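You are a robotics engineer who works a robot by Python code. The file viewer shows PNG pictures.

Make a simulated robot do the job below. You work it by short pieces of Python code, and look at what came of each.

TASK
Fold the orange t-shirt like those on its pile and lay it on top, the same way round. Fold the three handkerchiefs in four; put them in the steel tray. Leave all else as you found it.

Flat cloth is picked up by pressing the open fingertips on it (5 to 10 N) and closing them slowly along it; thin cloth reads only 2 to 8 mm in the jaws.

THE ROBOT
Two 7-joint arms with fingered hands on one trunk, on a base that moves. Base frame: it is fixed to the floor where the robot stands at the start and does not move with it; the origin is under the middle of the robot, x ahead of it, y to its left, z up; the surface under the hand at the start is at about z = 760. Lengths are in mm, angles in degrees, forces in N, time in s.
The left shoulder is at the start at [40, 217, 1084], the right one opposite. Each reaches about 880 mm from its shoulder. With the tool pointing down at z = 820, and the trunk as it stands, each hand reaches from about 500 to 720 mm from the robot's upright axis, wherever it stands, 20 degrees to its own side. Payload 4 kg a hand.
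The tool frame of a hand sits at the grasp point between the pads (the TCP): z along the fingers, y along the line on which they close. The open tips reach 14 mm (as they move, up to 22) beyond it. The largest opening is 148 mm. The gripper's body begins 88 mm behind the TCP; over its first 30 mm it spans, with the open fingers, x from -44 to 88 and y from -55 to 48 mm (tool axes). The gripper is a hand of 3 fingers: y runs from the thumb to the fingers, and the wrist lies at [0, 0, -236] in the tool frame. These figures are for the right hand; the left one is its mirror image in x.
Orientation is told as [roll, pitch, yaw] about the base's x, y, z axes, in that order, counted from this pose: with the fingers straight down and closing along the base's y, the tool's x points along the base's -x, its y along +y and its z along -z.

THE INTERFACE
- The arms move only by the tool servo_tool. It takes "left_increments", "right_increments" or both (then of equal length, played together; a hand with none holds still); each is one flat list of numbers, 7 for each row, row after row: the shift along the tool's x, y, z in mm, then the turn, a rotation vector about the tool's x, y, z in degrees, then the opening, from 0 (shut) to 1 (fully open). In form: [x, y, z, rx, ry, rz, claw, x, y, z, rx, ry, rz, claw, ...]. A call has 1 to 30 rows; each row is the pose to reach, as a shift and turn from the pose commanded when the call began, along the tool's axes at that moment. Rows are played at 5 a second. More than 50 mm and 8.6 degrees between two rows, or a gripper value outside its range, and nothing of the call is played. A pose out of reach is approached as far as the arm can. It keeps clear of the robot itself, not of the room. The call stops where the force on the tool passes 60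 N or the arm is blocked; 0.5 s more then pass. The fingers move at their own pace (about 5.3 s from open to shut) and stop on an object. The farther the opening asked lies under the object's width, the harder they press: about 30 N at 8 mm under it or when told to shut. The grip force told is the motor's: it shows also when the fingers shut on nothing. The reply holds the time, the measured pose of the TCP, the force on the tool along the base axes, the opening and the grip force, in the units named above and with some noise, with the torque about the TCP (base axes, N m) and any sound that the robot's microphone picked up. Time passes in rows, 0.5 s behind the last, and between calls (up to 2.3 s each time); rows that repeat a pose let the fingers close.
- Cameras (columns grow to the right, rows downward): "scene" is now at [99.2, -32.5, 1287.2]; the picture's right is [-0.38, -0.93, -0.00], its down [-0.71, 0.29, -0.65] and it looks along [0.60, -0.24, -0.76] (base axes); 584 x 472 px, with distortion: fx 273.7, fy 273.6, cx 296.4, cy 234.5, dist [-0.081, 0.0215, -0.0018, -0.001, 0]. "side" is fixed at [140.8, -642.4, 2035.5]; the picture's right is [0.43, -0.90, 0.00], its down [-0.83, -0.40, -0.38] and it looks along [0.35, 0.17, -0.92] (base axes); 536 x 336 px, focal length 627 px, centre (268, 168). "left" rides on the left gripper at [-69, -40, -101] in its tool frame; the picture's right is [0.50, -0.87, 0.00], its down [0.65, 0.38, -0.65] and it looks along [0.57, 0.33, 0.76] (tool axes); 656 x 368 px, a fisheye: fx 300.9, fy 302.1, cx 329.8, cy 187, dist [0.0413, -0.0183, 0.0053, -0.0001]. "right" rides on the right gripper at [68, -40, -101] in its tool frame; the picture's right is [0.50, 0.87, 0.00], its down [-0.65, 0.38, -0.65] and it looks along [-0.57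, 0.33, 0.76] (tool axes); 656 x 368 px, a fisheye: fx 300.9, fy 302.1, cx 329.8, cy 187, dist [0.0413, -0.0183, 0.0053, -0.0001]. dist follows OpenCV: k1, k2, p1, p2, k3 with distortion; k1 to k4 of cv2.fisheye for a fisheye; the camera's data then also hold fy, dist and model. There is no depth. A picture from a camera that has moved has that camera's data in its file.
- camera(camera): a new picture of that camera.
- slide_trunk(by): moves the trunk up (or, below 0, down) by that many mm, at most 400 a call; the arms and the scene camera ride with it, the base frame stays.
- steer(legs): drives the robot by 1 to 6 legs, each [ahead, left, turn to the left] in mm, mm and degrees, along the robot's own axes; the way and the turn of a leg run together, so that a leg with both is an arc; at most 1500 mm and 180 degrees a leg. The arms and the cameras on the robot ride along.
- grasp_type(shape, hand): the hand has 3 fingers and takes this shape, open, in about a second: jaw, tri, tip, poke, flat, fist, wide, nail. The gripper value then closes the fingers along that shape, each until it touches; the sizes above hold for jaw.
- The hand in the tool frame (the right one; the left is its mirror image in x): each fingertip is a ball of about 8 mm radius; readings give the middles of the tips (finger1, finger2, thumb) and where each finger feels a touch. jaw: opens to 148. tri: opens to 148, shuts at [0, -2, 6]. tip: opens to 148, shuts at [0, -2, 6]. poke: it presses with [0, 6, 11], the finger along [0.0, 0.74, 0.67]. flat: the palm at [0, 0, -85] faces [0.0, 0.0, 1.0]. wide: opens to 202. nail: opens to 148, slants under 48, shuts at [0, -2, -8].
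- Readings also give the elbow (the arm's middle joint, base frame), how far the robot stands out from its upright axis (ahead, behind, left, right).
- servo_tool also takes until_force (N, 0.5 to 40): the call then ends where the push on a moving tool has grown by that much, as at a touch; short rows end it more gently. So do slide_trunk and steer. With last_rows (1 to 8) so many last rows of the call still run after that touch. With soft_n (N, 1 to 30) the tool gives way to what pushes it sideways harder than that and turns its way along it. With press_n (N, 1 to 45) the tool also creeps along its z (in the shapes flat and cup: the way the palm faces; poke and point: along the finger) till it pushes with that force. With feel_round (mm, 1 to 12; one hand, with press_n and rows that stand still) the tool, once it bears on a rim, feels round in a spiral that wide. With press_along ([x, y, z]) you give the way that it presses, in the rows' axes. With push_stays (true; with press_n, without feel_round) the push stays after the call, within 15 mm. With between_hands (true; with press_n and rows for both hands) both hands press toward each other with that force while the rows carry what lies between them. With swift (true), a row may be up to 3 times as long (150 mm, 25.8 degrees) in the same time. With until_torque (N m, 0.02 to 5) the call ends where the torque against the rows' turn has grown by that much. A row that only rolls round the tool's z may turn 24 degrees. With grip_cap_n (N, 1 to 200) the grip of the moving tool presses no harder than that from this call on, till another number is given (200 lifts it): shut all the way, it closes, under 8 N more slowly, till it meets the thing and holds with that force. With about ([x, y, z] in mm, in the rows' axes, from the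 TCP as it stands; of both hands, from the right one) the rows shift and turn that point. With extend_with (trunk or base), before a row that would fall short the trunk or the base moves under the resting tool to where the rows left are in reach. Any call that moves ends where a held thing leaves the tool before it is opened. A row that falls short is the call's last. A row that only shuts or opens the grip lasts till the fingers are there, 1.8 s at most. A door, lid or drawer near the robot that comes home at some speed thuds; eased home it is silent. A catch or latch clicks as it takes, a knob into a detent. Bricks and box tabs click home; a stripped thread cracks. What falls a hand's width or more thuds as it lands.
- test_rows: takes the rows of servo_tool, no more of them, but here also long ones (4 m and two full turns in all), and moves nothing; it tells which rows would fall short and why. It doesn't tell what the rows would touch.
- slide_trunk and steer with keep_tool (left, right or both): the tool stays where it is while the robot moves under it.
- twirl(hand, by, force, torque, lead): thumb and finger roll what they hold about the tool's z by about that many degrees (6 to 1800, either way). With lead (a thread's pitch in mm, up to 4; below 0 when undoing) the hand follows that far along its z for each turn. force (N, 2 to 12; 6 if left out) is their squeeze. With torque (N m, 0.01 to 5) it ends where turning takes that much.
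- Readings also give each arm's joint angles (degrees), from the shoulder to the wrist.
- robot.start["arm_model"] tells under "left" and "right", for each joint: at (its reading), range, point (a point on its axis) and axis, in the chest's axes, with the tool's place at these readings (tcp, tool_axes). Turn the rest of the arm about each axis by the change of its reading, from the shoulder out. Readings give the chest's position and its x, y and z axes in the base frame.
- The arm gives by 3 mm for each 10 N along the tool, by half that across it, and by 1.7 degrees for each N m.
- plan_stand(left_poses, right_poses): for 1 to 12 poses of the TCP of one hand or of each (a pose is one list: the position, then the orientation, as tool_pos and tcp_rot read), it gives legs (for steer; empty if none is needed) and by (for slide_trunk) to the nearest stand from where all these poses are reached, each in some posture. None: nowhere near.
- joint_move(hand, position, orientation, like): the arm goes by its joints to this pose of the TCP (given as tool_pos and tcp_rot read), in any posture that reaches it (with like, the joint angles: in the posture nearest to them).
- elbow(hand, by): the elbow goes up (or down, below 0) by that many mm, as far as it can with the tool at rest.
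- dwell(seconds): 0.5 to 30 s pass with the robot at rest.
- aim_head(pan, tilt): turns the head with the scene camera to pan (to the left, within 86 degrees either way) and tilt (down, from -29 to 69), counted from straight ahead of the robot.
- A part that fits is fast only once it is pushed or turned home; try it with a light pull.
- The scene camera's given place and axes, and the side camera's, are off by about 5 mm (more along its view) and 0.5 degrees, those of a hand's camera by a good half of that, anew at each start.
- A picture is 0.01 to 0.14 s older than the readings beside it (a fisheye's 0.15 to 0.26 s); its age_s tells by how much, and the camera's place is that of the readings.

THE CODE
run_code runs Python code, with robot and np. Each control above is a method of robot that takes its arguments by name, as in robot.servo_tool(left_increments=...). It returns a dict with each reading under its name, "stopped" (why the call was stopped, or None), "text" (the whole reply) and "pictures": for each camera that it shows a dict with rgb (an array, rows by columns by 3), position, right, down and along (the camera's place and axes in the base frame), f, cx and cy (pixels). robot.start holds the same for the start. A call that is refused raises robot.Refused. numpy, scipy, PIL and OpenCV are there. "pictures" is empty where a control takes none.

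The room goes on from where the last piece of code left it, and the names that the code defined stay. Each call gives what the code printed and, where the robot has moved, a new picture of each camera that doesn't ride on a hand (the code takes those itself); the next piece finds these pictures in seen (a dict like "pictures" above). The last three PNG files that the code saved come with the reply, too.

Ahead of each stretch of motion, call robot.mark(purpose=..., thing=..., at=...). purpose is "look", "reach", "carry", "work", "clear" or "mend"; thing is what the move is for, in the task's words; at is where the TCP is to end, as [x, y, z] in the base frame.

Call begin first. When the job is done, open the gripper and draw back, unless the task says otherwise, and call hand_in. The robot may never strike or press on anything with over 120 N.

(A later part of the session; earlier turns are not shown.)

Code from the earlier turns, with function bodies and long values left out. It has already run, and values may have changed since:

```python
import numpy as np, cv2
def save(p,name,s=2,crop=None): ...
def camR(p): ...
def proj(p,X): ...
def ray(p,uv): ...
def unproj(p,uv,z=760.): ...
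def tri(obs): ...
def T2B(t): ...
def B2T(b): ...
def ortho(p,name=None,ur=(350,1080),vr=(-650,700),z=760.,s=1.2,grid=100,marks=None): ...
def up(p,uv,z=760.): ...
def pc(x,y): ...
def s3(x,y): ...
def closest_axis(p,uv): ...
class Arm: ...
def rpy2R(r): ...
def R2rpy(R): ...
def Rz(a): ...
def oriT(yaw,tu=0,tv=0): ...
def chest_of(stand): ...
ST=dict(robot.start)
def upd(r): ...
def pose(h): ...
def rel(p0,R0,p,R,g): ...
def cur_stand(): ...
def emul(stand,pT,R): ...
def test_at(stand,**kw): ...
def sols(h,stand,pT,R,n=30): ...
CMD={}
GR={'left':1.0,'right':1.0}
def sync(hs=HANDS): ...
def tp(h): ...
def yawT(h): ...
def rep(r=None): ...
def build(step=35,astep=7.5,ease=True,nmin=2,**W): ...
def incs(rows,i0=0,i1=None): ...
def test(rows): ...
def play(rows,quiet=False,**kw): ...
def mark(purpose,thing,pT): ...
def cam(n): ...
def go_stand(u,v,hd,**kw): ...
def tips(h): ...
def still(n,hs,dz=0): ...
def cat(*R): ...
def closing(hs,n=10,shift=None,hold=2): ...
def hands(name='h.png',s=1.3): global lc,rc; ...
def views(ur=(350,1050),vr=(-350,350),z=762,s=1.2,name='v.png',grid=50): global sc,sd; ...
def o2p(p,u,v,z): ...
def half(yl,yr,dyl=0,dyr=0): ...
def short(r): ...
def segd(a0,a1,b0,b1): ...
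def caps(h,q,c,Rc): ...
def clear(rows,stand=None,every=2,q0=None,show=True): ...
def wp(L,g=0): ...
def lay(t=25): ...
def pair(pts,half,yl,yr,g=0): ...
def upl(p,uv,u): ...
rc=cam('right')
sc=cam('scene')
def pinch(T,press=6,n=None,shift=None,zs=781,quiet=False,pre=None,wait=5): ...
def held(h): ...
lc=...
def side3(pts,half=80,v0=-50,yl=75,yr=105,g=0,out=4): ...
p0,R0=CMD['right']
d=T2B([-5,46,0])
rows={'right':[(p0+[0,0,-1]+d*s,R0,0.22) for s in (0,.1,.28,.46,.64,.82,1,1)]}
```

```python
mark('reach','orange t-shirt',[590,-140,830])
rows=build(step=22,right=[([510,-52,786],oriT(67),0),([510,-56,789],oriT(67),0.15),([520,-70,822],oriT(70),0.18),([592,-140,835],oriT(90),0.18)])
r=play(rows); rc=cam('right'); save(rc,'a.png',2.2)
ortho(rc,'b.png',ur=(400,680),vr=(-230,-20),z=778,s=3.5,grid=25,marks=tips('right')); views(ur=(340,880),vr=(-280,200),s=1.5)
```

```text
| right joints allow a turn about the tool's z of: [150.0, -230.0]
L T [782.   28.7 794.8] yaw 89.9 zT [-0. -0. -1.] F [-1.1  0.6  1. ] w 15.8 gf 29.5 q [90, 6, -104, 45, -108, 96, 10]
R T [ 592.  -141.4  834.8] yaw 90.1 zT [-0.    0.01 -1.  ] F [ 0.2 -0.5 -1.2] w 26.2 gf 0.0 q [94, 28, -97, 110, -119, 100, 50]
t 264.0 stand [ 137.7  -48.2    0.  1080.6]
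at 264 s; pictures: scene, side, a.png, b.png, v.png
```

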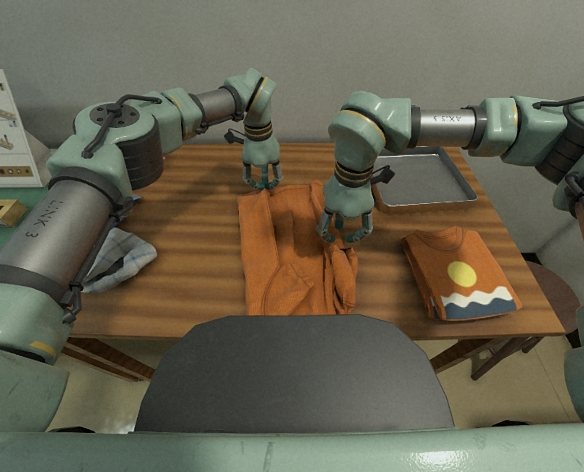

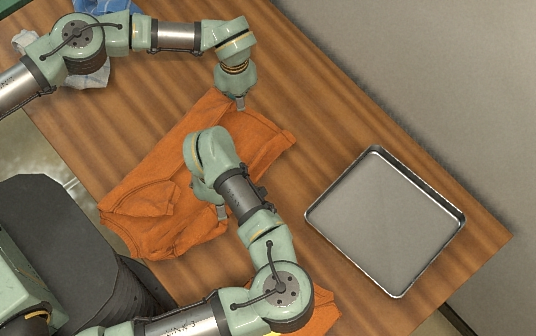

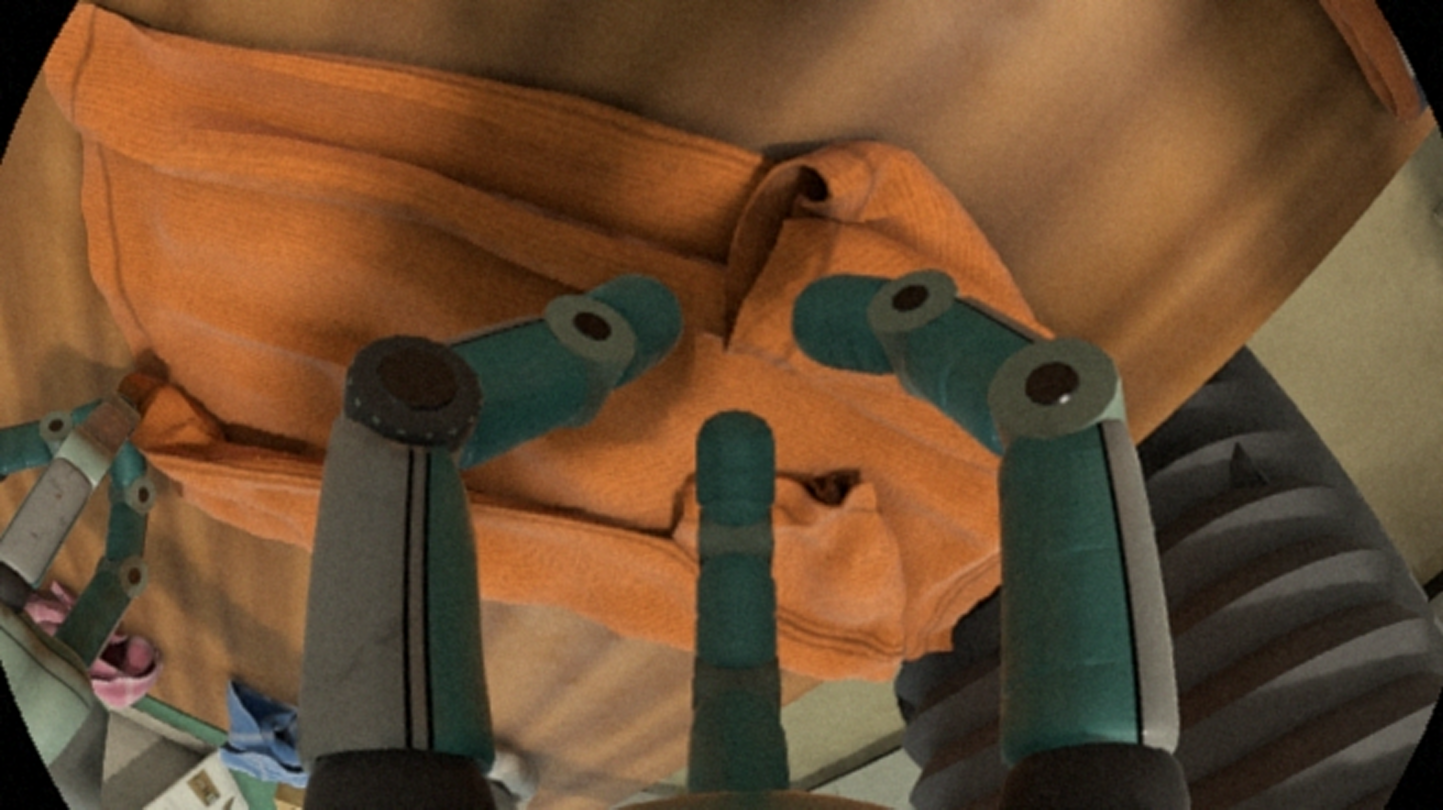

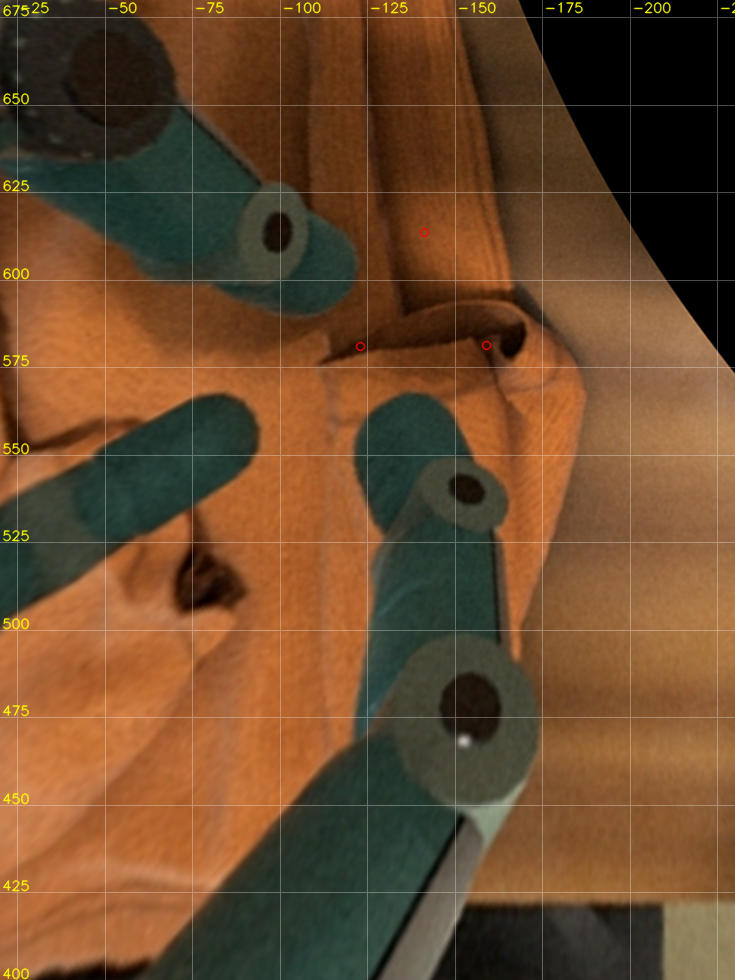

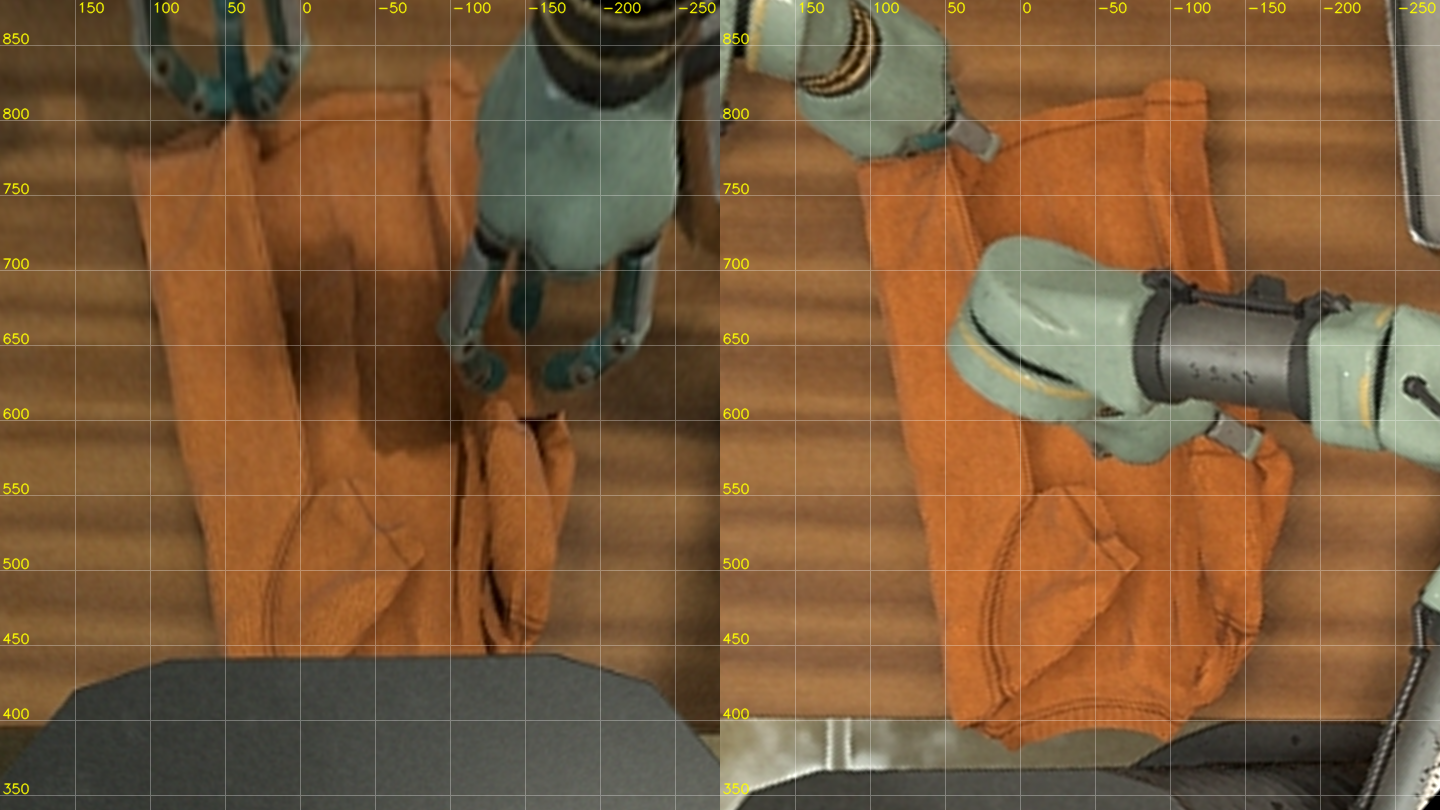

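```python
r=play(build(step=16,right=[([573,-134,812],oriT(90),0.17),([572,-134,787],oriT(90),0.17)]),quiet=True)
r=play(closing(['right'],5,hold=1),quiet=True); print(held('right'),ST['right_grip_width'])
mark('work','orange t-shirt',[528,-108,888])
if held('right'):
    r=play(build(step=20,right=[([558,-140,830],oriT(85),0),([528,-112,888],oriT(70),0)])); hands(); views(ur=(340,880),vr=(-280,200),s=1.5)
```

```text
True 19.0
  | right joints allow a turn about the tool's z of: [120.0, -260.0]
L T [782.   28.8 794.8] yaw 89.9 zT [-0. -0. -1.] F [-0.9  0.6  1. ] w 15.8 gf 30.2 q [90, 6, -104, 45, -108, 96, 10]
R T [ 527.4 -113.   887.5] yaw 70.0 zT [ 0.  0. -1.] F [ 0.6 -0.6 -1.4] w 18.8 gf 29.6 q [97, 26, -89, 121, -119, 110, 80]
t 269.5 stand [ 137.7  -48.2    0.  1080.6]
at 271 s; pictures: scene, side, h.png, v.png
```

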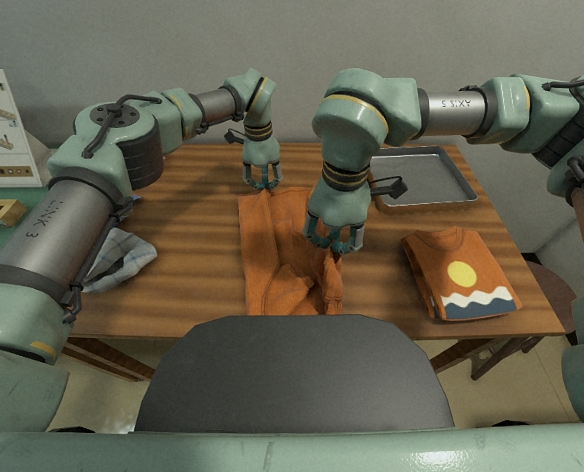

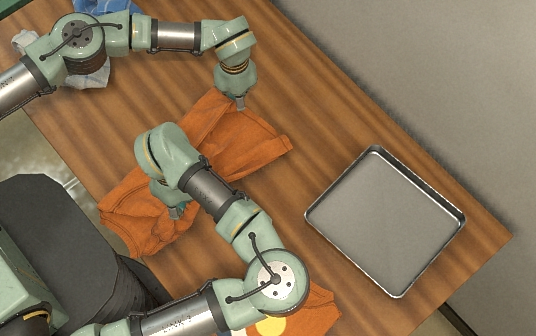

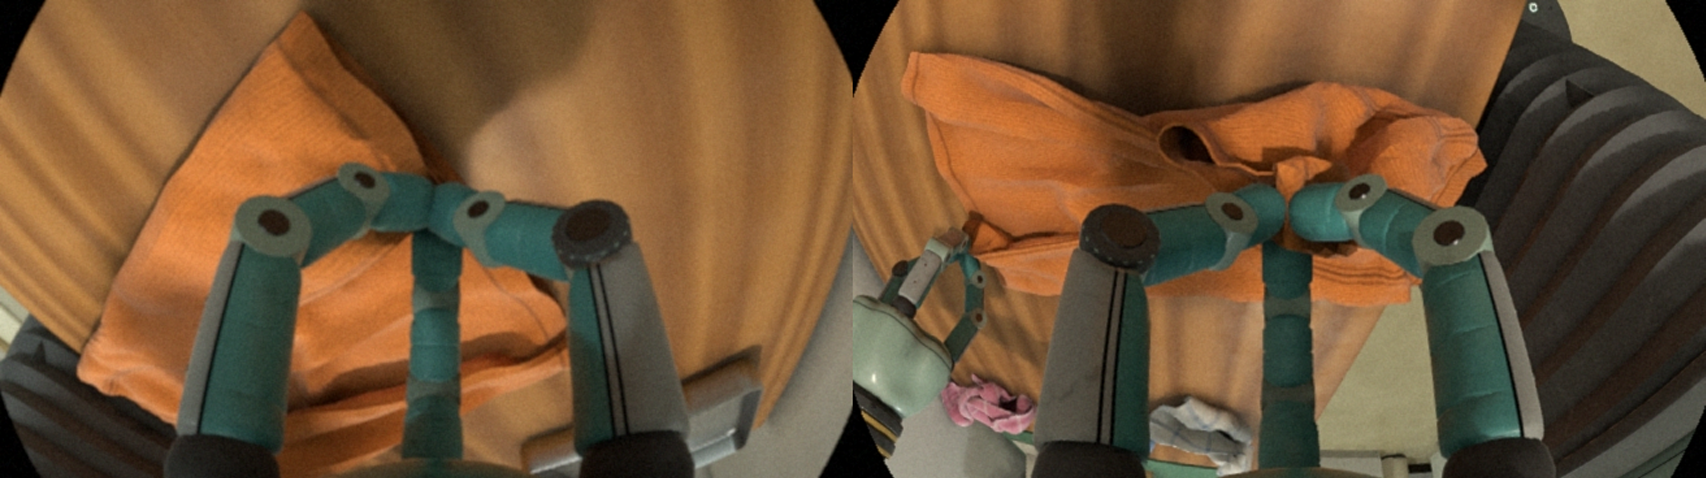

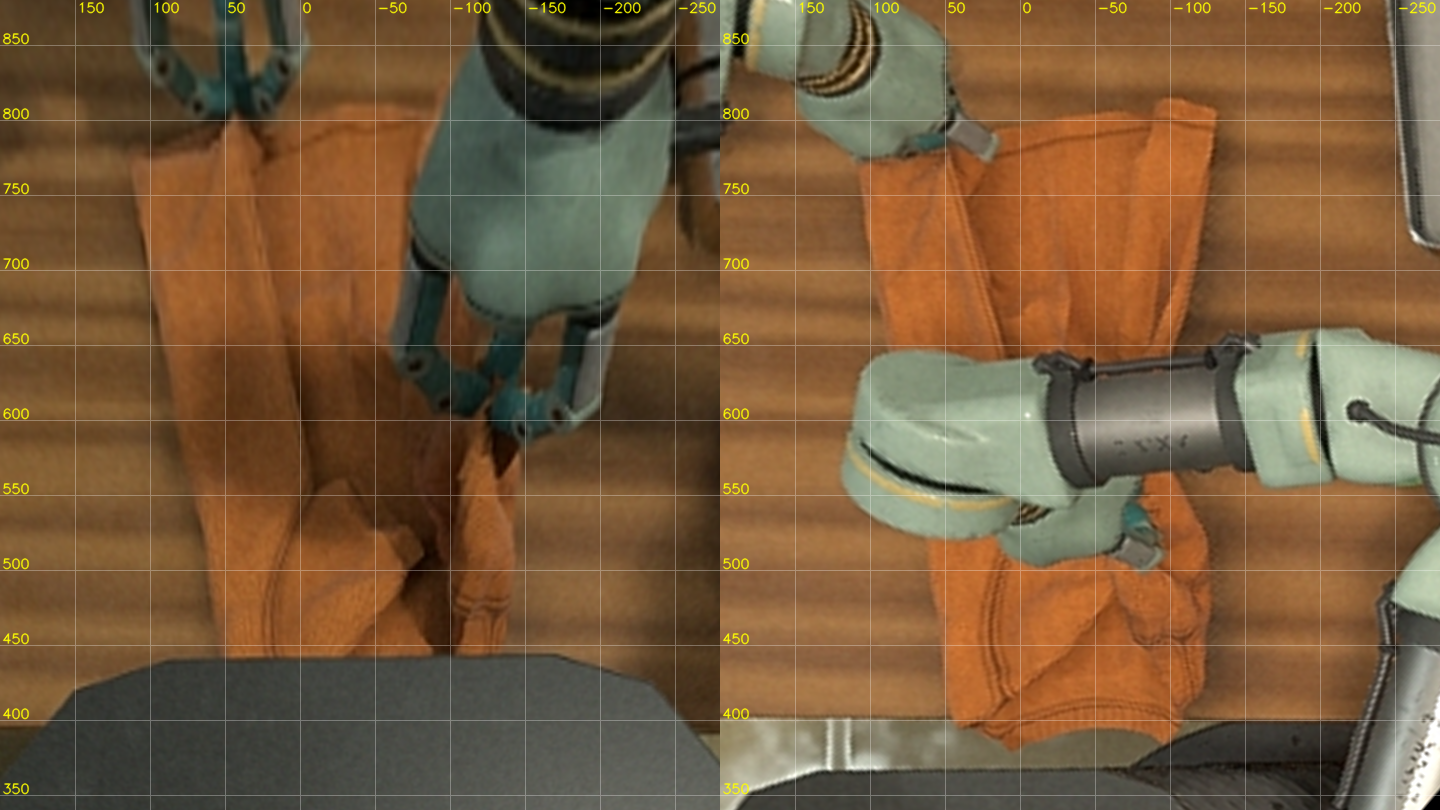

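```python
mark('work','orange t-shirt',[528,-8,797])
r=play(build(step=20,right=[([530,-58,842],oriT(50),0),([528,-8,798],oriT(30),0)])); hands(); views(ur=(340,880),vr=(-280,200),s=1.5)
```

```text
| right joints allow a turn about the tool's z of: [70.0, -310.0]
L T [782.   29.2 794.8] yaw 89.9 zT [-0. -0. -1.] F [-1.   0.8  0.8] w 15.8 gf 30.4 q [90, 6, -104, 45, -108, 96, 10]
R T [528.1  -8.7 797.8] yaw 30.0 zT [-0.  0. -1.] F [ 0.7 -0.8 -1.1] w 18.7 gf 29.6 q [82, 9, -90, 108, -134, 111, 124]
t 274.0 stand [ 137.7  -48.2    0.  1080.6]
at 274 s; pictures: scene, side, h.png, v.png
```

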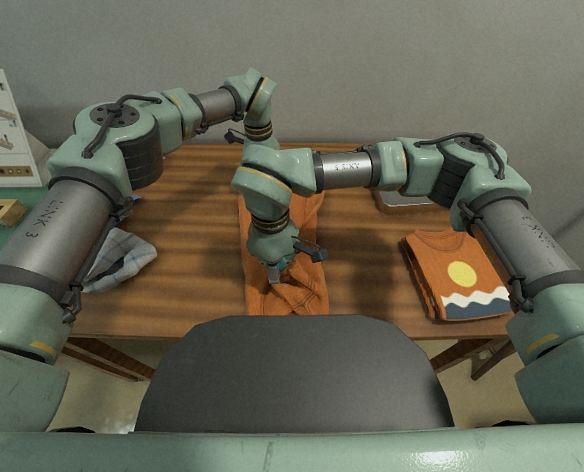

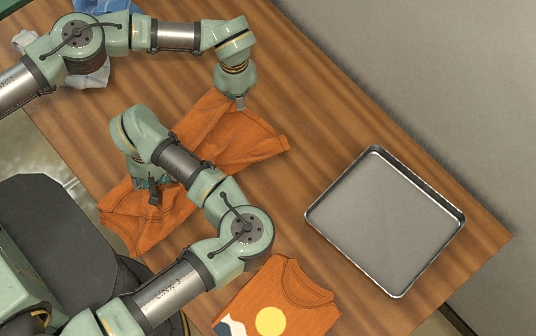

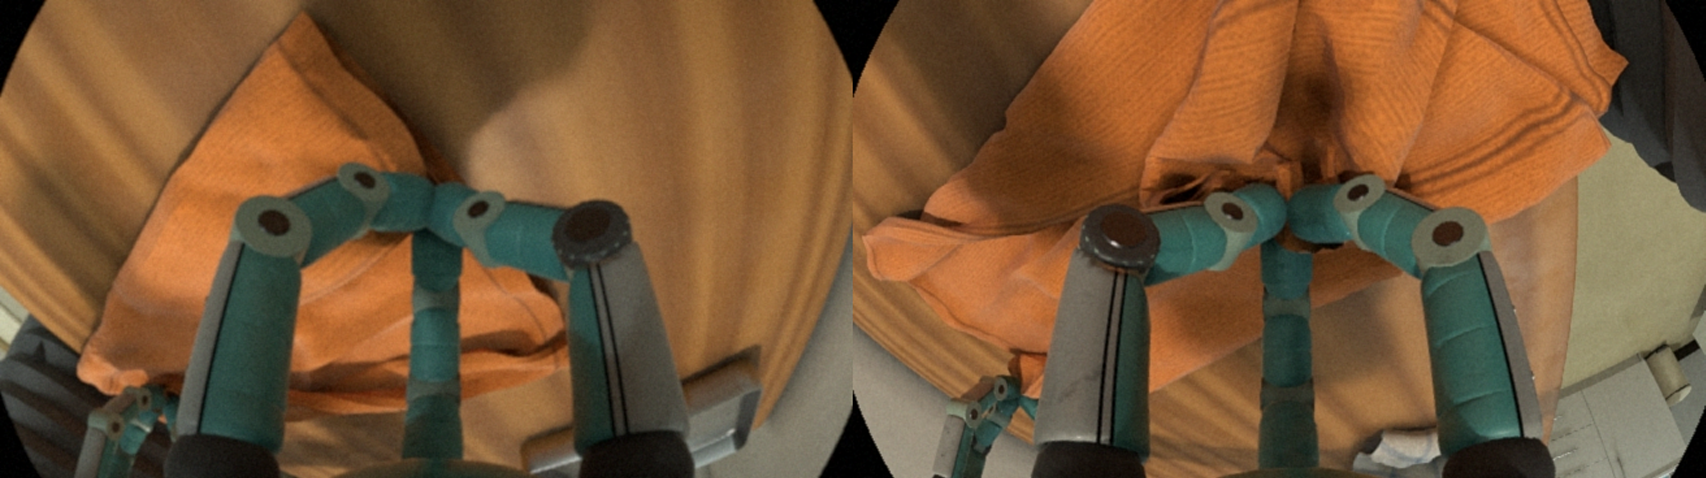

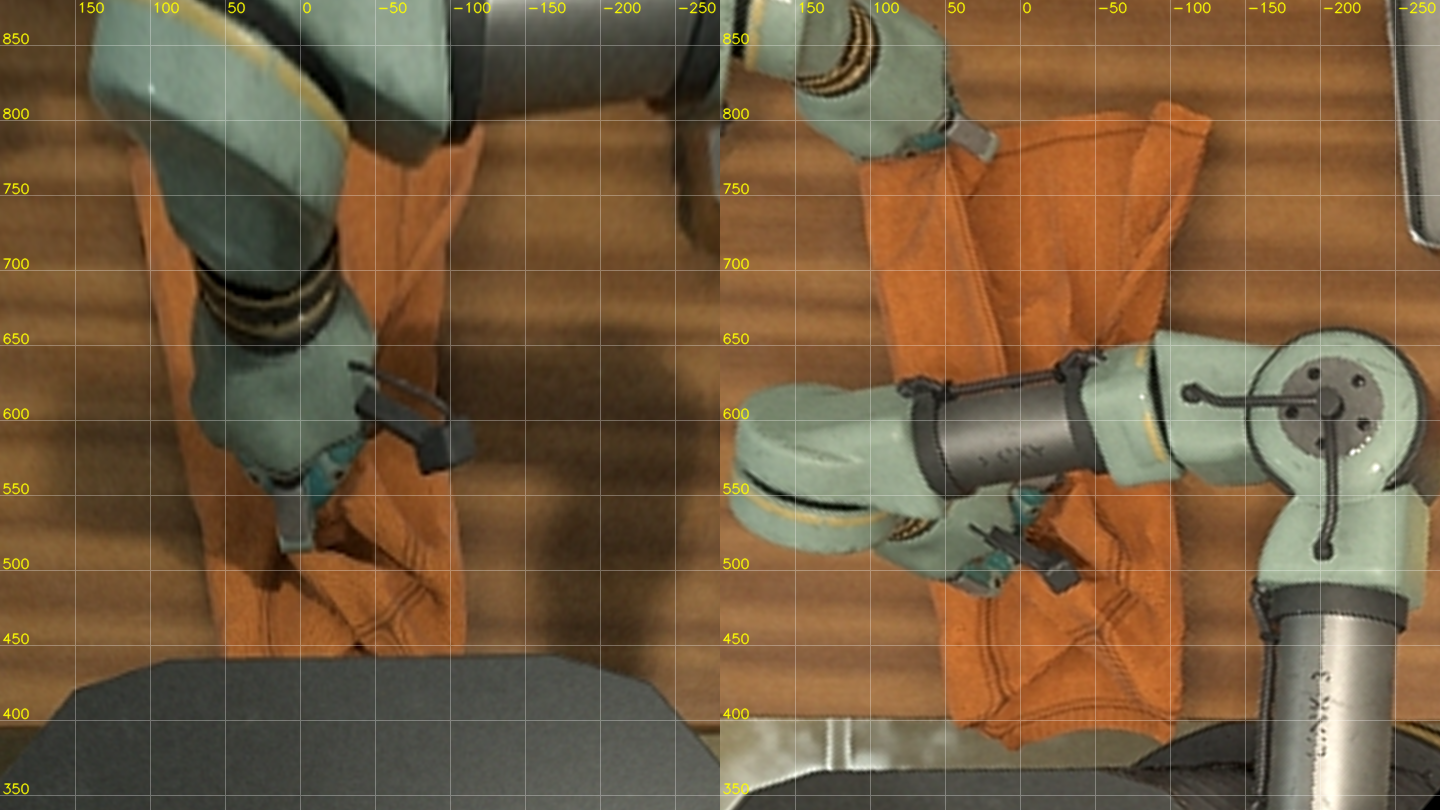

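```python
mark('reach','orange t-shirt',[790,-110,780])
rows=build(step=30,right=[([526,-4,799],oriT(30),0.15),([545,-20,835],oriT(36),0.18),([700,-95,850],oriT(50,2),0.18),([788,-110,812],oriT(55,5),0.18)])
clear(rows)
if test(rows):
    r=play(rows); hands()
    ortho(rc,'b.png',ur=(720,860),vr=(-190,-20),z=772,s=4.5,grid=25,marks=tips('right')); views(ur=(340,880),vr=(-280,200),s=1.5)
```

```text
clearance (7, 15, 'wrist', 'wrist') ik err 0.4 {'left': [90, 6, -104, 45, -108, 96, 10], 'right': [89, 7, -96, 51, -120, 97, 49]}
test 16 rows: every row is in reach
  | right joints allow a turn about the tool's z of: [140.0, -220.0]
L T [782.2  29.2 794.8] yaw 89.9 zT [-0. -0. -1.] F [-1.2  0.2  1. ] w 15.8 gf 29.8 q [90, 6, -104, 45, -108, 96, 10]
R T [ 788.2 -110.3  811.7] yaw 54.8 zT [ 0.09  0.   -1.  ] F [ 0.5 -1.3 -1.4] w 26.9 gf 0.0 q [90, 8, -96, 53, -120, 97, 51]
t 278.2 stand [ 137.7  -48.2    0.  1080.6]
at 278 s; pictures: scene, side, h.png, b.png, v.png
```

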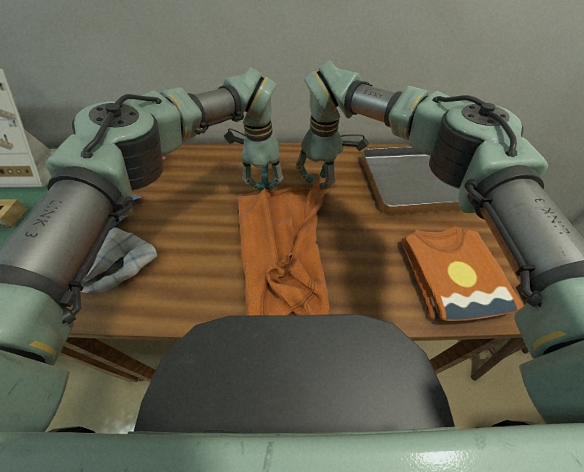

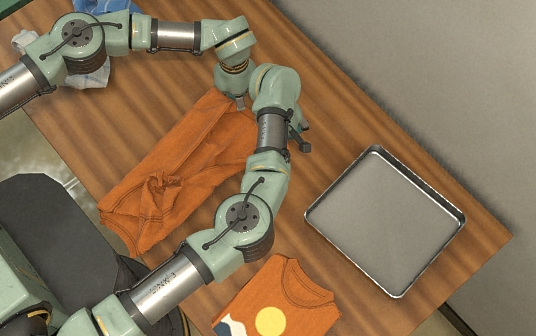

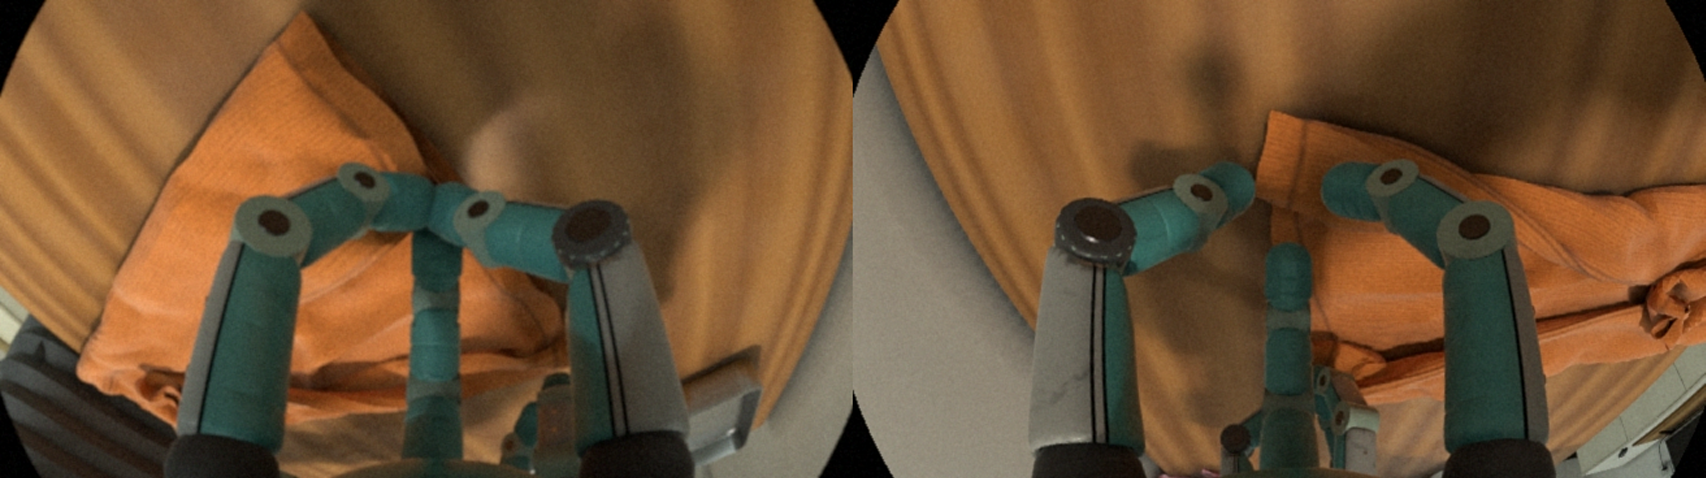

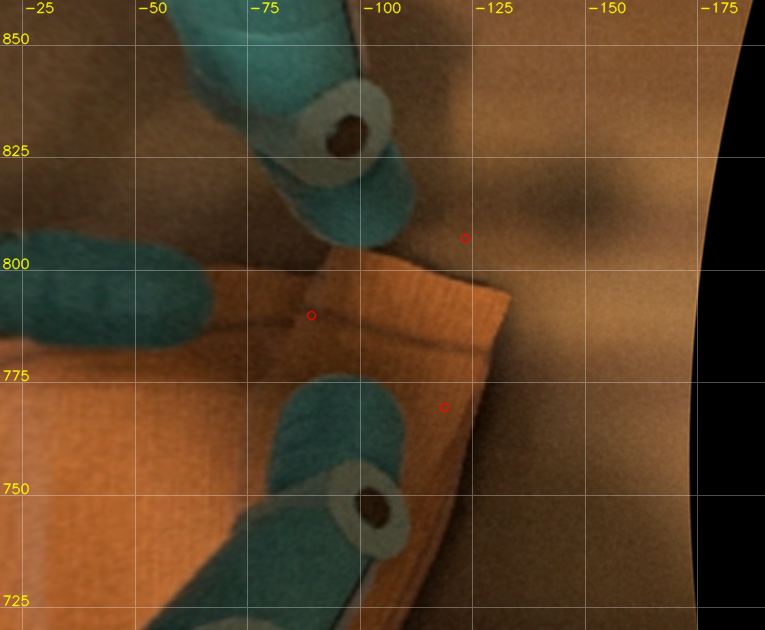

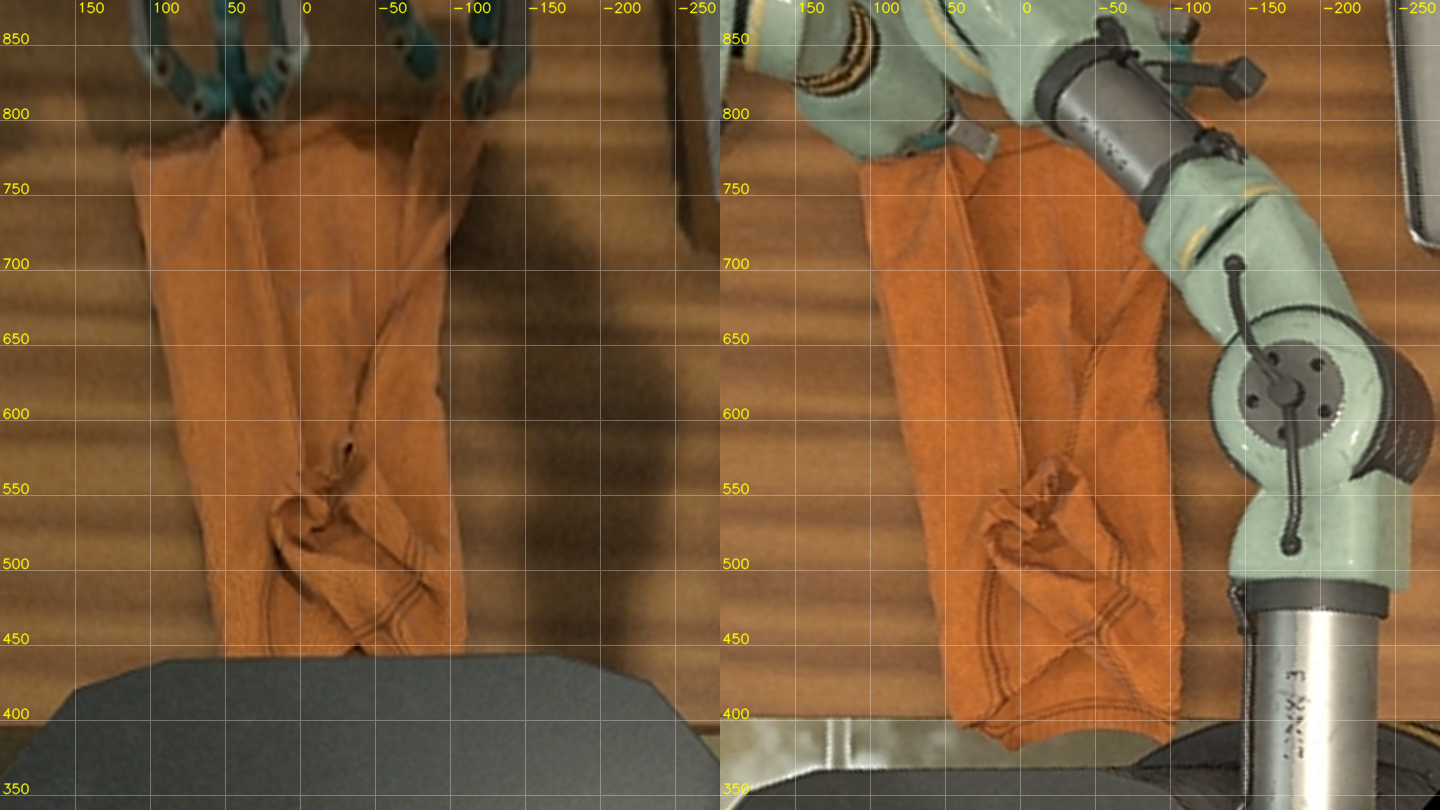

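```python
import os,glob
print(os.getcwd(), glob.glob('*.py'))
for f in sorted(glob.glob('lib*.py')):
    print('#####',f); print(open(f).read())
views((350,1050),(-350,350)); hands()
save(sc,'s.png',2)
print(tp('left'),tp('right'))
```

```text
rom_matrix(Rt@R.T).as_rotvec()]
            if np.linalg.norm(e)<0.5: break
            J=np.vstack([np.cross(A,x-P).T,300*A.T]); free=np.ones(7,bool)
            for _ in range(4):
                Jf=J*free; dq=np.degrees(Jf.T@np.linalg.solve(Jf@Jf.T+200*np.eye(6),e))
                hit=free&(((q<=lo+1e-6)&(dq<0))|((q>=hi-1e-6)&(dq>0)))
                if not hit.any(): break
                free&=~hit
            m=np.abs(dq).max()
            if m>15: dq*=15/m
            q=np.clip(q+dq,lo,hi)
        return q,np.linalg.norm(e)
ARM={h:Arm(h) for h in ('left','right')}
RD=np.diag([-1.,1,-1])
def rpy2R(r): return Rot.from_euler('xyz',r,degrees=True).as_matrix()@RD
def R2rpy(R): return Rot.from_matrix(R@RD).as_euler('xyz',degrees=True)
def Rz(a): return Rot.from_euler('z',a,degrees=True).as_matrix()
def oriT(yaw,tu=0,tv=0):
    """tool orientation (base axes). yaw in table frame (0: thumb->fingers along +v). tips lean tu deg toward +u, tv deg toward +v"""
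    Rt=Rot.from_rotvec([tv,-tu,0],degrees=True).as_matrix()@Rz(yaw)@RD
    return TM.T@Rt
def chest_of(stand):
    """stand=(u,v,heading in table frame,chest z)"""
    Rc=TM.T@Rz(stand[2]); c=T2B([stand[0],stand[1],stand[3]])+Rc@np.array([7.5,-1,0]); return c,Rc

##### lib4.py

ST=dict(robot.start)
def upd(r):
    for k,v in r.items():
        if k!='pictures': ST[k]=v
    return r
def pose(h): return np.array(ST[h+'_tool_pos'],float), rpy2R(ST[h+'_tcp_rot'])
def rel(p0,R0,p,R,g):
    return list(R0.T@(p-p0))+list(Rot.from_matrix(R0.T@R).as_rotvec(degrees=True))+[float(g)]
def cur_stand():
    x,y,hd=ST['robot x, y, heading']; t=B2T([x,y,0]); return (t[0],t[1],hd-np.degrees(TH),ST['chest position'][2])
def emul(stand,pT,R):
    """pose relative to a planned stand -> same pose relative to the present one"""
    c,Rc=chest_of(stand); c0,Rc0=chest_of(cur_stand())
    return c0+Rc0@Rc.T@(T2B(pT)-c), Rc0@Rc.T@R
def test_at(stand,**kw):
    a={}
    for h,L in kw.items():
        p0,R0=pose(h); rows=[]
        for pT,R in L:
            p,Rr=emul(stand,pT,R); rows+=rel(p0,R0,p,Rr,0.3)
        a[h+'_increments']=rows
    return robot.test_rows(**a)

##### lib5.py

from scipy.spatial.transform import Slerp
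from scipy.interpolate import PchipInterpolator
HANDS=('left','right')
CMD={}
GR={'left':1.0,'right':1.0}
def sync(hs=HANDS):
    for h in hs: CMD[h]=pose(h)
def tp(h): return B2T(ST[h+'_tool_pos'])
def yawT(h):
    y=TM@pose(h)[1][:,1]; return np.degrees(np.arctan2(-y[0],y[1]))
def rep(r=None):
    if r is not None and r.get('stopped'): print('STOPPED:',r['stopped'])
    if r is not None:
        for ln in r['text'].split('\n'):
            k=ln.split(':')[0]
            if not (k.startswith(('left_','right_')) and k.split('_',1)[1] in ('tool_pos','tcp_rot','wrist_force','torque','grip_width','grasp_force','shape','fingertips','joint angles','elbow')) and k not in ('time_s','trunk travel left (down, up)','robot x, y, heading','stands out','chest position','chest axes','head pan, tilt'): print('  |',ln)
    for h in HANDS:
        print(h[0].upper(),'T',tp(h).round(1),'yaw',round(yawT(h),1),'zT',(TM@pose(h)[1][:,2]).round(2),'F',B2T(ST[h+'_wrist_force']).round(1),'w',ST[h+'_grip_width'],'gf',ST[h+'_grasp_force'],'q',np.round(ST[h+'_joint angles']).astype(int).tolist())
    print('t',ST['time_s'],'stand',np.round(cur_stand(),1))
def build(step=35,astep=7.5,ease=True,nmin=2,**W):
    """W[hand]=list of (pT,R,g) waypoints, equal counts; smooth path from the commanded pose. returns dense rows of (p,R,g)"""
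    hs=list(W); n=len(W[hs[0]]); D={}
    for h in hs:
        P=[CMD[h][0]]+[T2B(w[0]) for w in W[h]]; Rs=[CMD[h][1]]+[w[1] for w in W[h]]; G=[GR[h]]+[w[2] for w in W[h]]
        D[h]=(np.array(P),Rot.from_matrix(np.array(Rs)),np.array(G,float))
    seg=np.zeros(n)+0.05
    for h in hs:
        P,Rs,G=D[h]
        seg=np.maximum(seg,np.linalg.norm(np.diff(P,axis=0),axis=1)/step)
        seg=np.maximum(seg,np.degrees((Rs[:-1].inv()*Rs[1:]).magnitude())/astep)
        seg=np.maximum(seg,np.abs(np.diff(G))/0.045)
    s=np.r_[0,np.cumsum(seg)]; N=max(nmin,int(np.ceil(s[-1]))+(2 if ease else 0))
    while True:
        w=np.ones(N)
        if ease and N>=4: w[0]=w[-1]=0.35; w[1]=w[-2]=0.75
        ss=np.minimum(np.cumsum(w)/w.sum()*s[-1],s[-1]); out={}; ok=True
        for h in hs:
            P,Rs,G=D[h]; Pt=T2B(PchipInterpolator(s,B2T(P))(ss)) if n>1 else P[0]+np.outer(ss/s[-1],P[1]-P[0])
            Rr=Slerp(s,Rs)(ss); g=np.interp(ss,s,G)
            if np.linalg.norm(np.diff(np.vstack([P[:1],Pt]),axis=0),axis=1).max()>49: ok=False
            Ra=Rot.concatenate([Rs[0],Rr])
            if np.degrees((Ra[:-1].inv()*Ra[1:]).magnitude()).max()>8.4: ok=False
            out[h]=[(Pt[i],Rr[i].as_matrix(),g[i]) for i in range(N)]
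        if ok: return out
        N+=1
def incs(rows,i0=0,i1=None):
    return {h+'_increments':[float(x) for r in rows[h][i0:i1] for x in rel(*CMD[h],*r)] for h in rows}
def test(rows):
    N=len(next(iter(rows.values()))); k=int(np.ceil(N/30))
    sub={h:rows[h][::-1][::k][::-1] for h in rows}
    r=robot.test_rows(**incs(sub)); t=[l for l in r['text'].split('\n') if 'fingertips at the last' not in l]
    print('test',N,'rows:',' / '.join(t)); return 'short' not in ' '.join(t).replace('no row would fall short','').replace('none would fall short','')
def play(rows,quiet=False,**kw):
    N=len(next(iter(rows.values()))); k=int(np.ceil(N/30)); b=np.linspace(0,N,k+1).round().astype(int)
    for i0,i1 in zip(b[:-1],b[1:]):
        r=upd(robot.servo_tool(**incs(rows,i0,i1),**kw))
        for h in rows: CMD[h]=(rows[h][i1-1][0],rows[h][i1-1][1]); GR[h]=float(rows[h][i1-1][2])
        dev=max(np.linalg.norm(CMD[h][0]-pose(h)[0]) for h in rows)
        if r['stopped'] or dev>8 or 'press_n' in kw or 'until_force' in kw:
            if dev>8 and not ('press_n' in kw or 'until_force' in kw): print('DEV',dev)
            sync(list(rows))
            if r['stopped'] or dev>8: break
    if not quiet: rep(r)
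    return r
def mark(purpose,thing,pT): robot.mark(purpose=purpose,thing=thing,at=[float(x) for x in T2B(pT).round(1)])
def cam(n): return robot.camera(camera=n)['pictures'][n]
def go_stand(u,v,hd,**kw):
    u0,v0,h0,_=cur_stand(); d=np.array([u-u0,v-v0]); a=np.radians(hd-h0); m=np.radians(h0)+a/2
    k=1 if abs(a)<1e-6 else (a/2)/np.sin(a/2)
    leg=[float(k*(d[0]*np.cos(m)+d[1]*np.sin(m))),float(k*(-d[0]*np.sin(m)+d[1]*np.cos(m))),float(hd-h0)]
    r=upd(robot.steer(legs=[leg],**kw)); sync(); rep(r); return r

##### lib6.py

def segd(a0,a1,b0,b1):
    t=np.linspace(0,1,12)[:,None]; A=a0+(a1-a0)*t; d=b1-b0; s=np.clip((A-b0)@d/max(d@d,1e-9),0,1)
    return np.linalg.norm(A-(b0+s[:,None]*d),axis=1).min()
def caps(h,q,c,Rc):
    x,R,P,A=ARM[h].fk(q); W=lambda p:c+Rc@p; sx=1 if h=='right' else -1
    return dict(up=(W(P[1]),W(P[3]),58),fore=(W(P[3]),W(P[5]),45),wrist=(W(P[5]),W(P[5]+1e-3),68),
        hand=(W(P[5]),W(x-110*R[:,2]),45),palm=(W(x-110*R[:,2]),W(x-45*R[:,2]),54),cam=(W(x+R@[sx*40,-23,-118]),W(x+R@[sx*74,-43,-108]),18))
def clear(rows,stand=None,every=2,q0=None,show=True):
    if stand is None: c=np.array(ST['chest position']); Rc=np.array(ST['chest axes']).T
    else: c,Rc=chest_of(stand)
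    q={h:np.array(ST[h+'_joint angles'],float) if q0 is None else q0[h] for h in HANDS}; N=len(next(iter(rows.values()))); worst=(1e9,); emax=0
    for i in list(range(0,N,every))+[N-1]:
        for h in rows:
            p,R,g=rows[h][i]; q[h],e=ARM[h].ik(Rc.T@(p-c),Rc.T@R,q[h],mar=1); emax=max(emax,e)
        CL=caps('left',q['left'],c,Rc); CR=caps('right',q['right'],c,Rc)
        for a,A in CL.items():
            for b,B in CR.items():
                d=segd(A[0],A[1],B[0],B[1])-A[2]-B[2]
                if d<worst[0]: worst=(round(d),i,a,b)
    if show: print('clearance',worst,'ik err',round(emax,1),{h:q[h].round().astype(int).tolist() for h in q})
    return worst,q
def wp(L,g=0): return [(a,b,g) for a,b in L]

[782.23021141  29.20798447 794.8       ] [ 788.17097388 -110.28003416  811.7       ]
at 278 s; pictures: v.png, h.png, s.png
```

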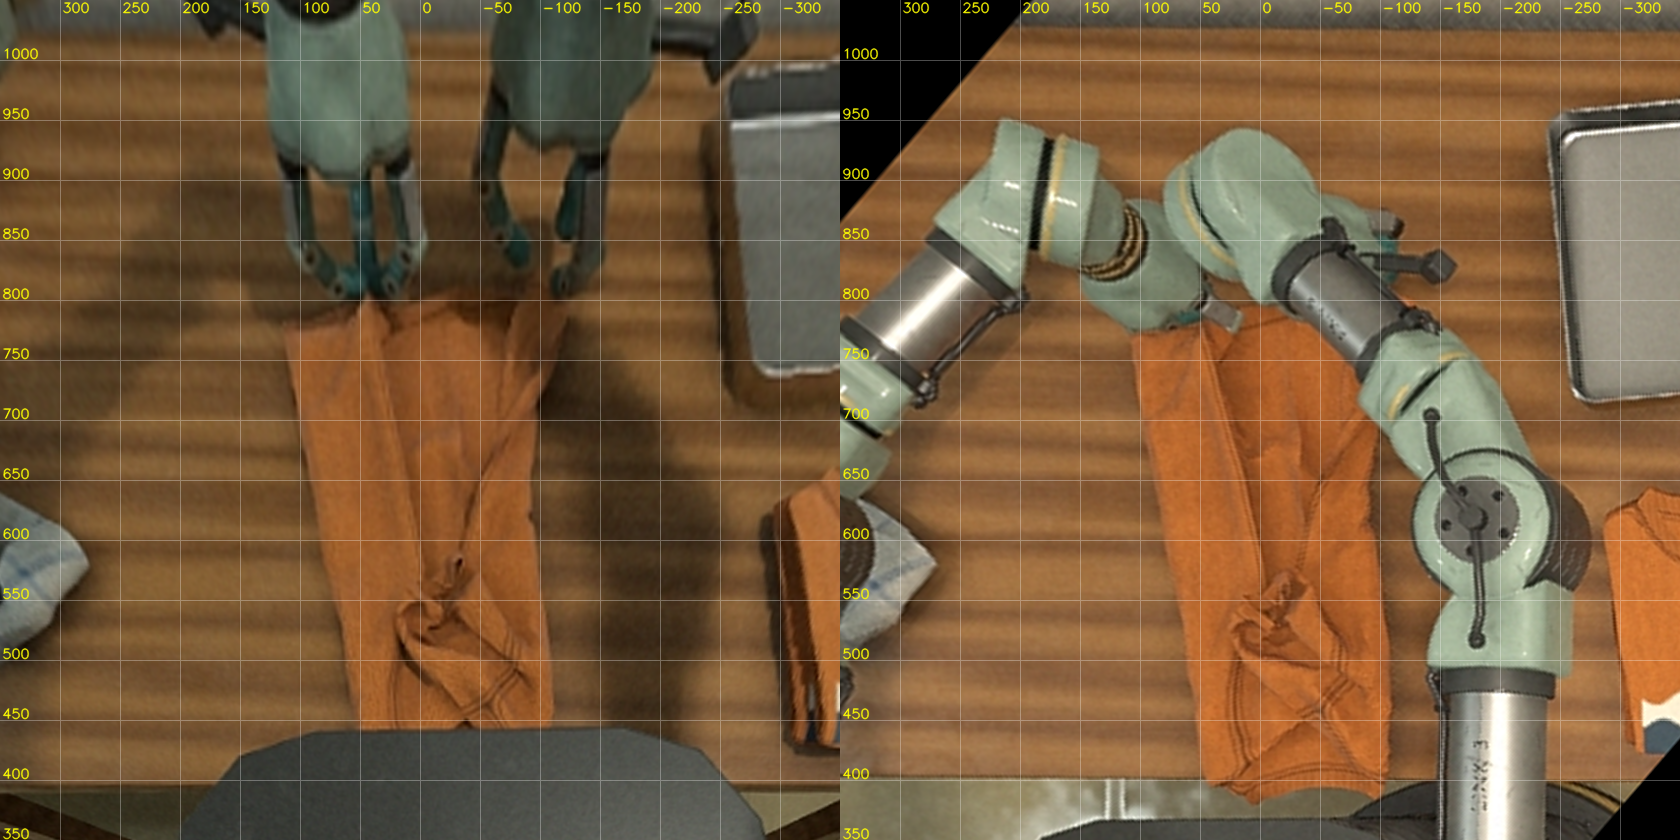

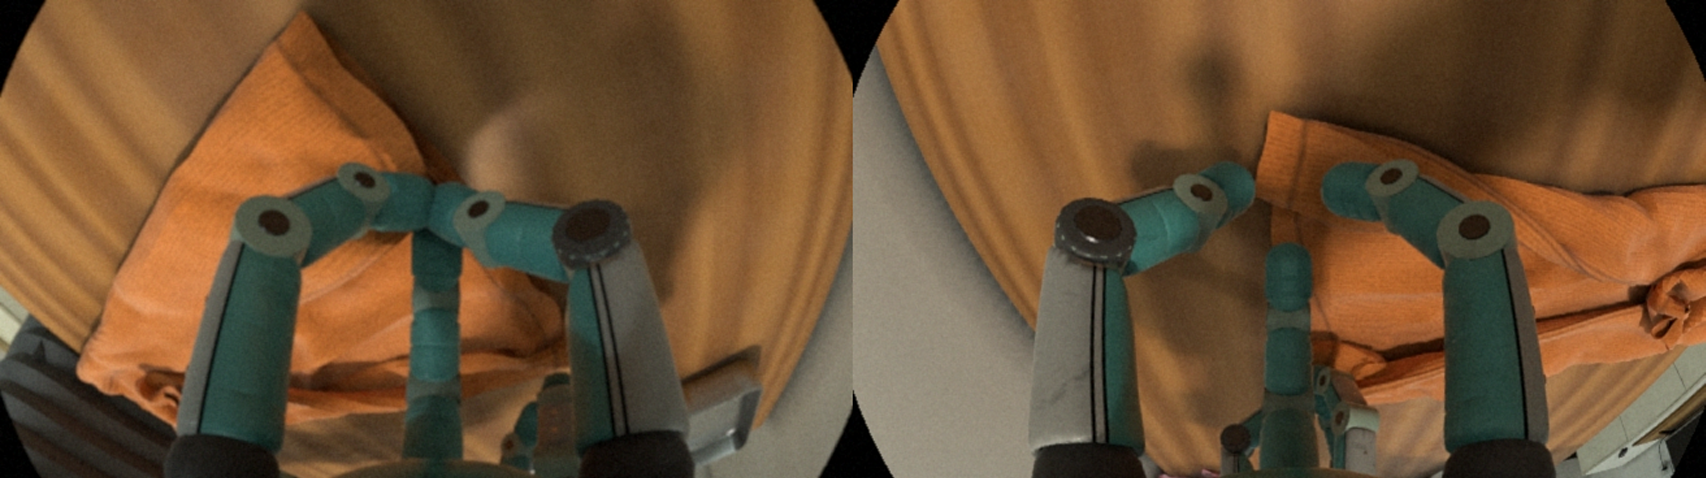

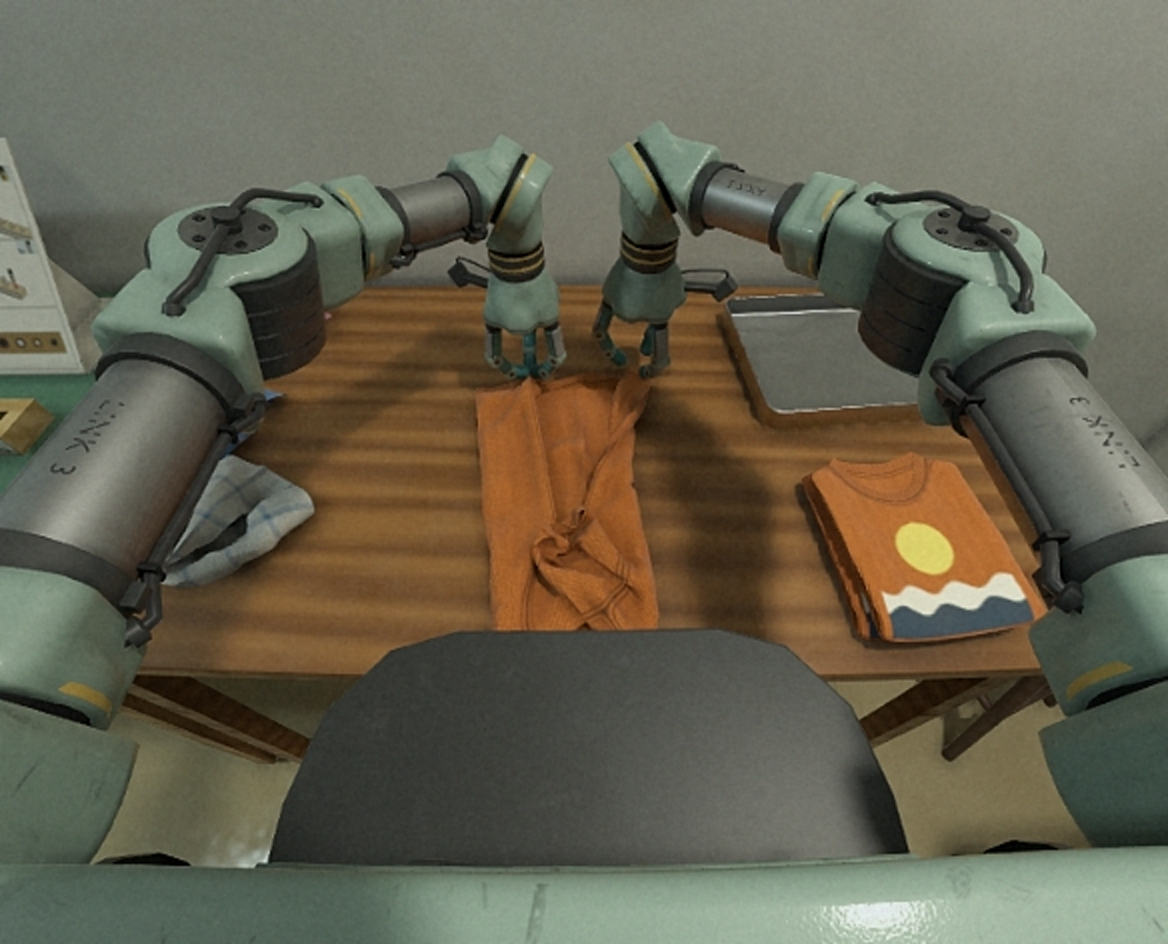

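```python
save(np.hstack([ortho(lc,None,(650,850),(-160,160),768,2.6,20),ortho(rc,None,(650,850),(-160,160),768,2.6,20)]),'v.png',1)
print(up(rc,(321,86),768), up(lc,(306/1.3,12/1.3),764))
print(tips('right').round(1)); print(tips('left').round(1)); print(GR)
```

```text
[[ 795. -131.  768.]] [[779. 105. 764.]]
[[ 769.5 -118.7  803.5]
 [ 789.8  -89.2  805.7]
 [ 807.  -123.4  806.8]]
[[780.8  36.8 794.3]
 [781.7  22.2 794.4]
 [789.3  28.6 792.5]]
{'left': 0.0, 'right': 0.18}
at 278 s; pictures: v.png
```

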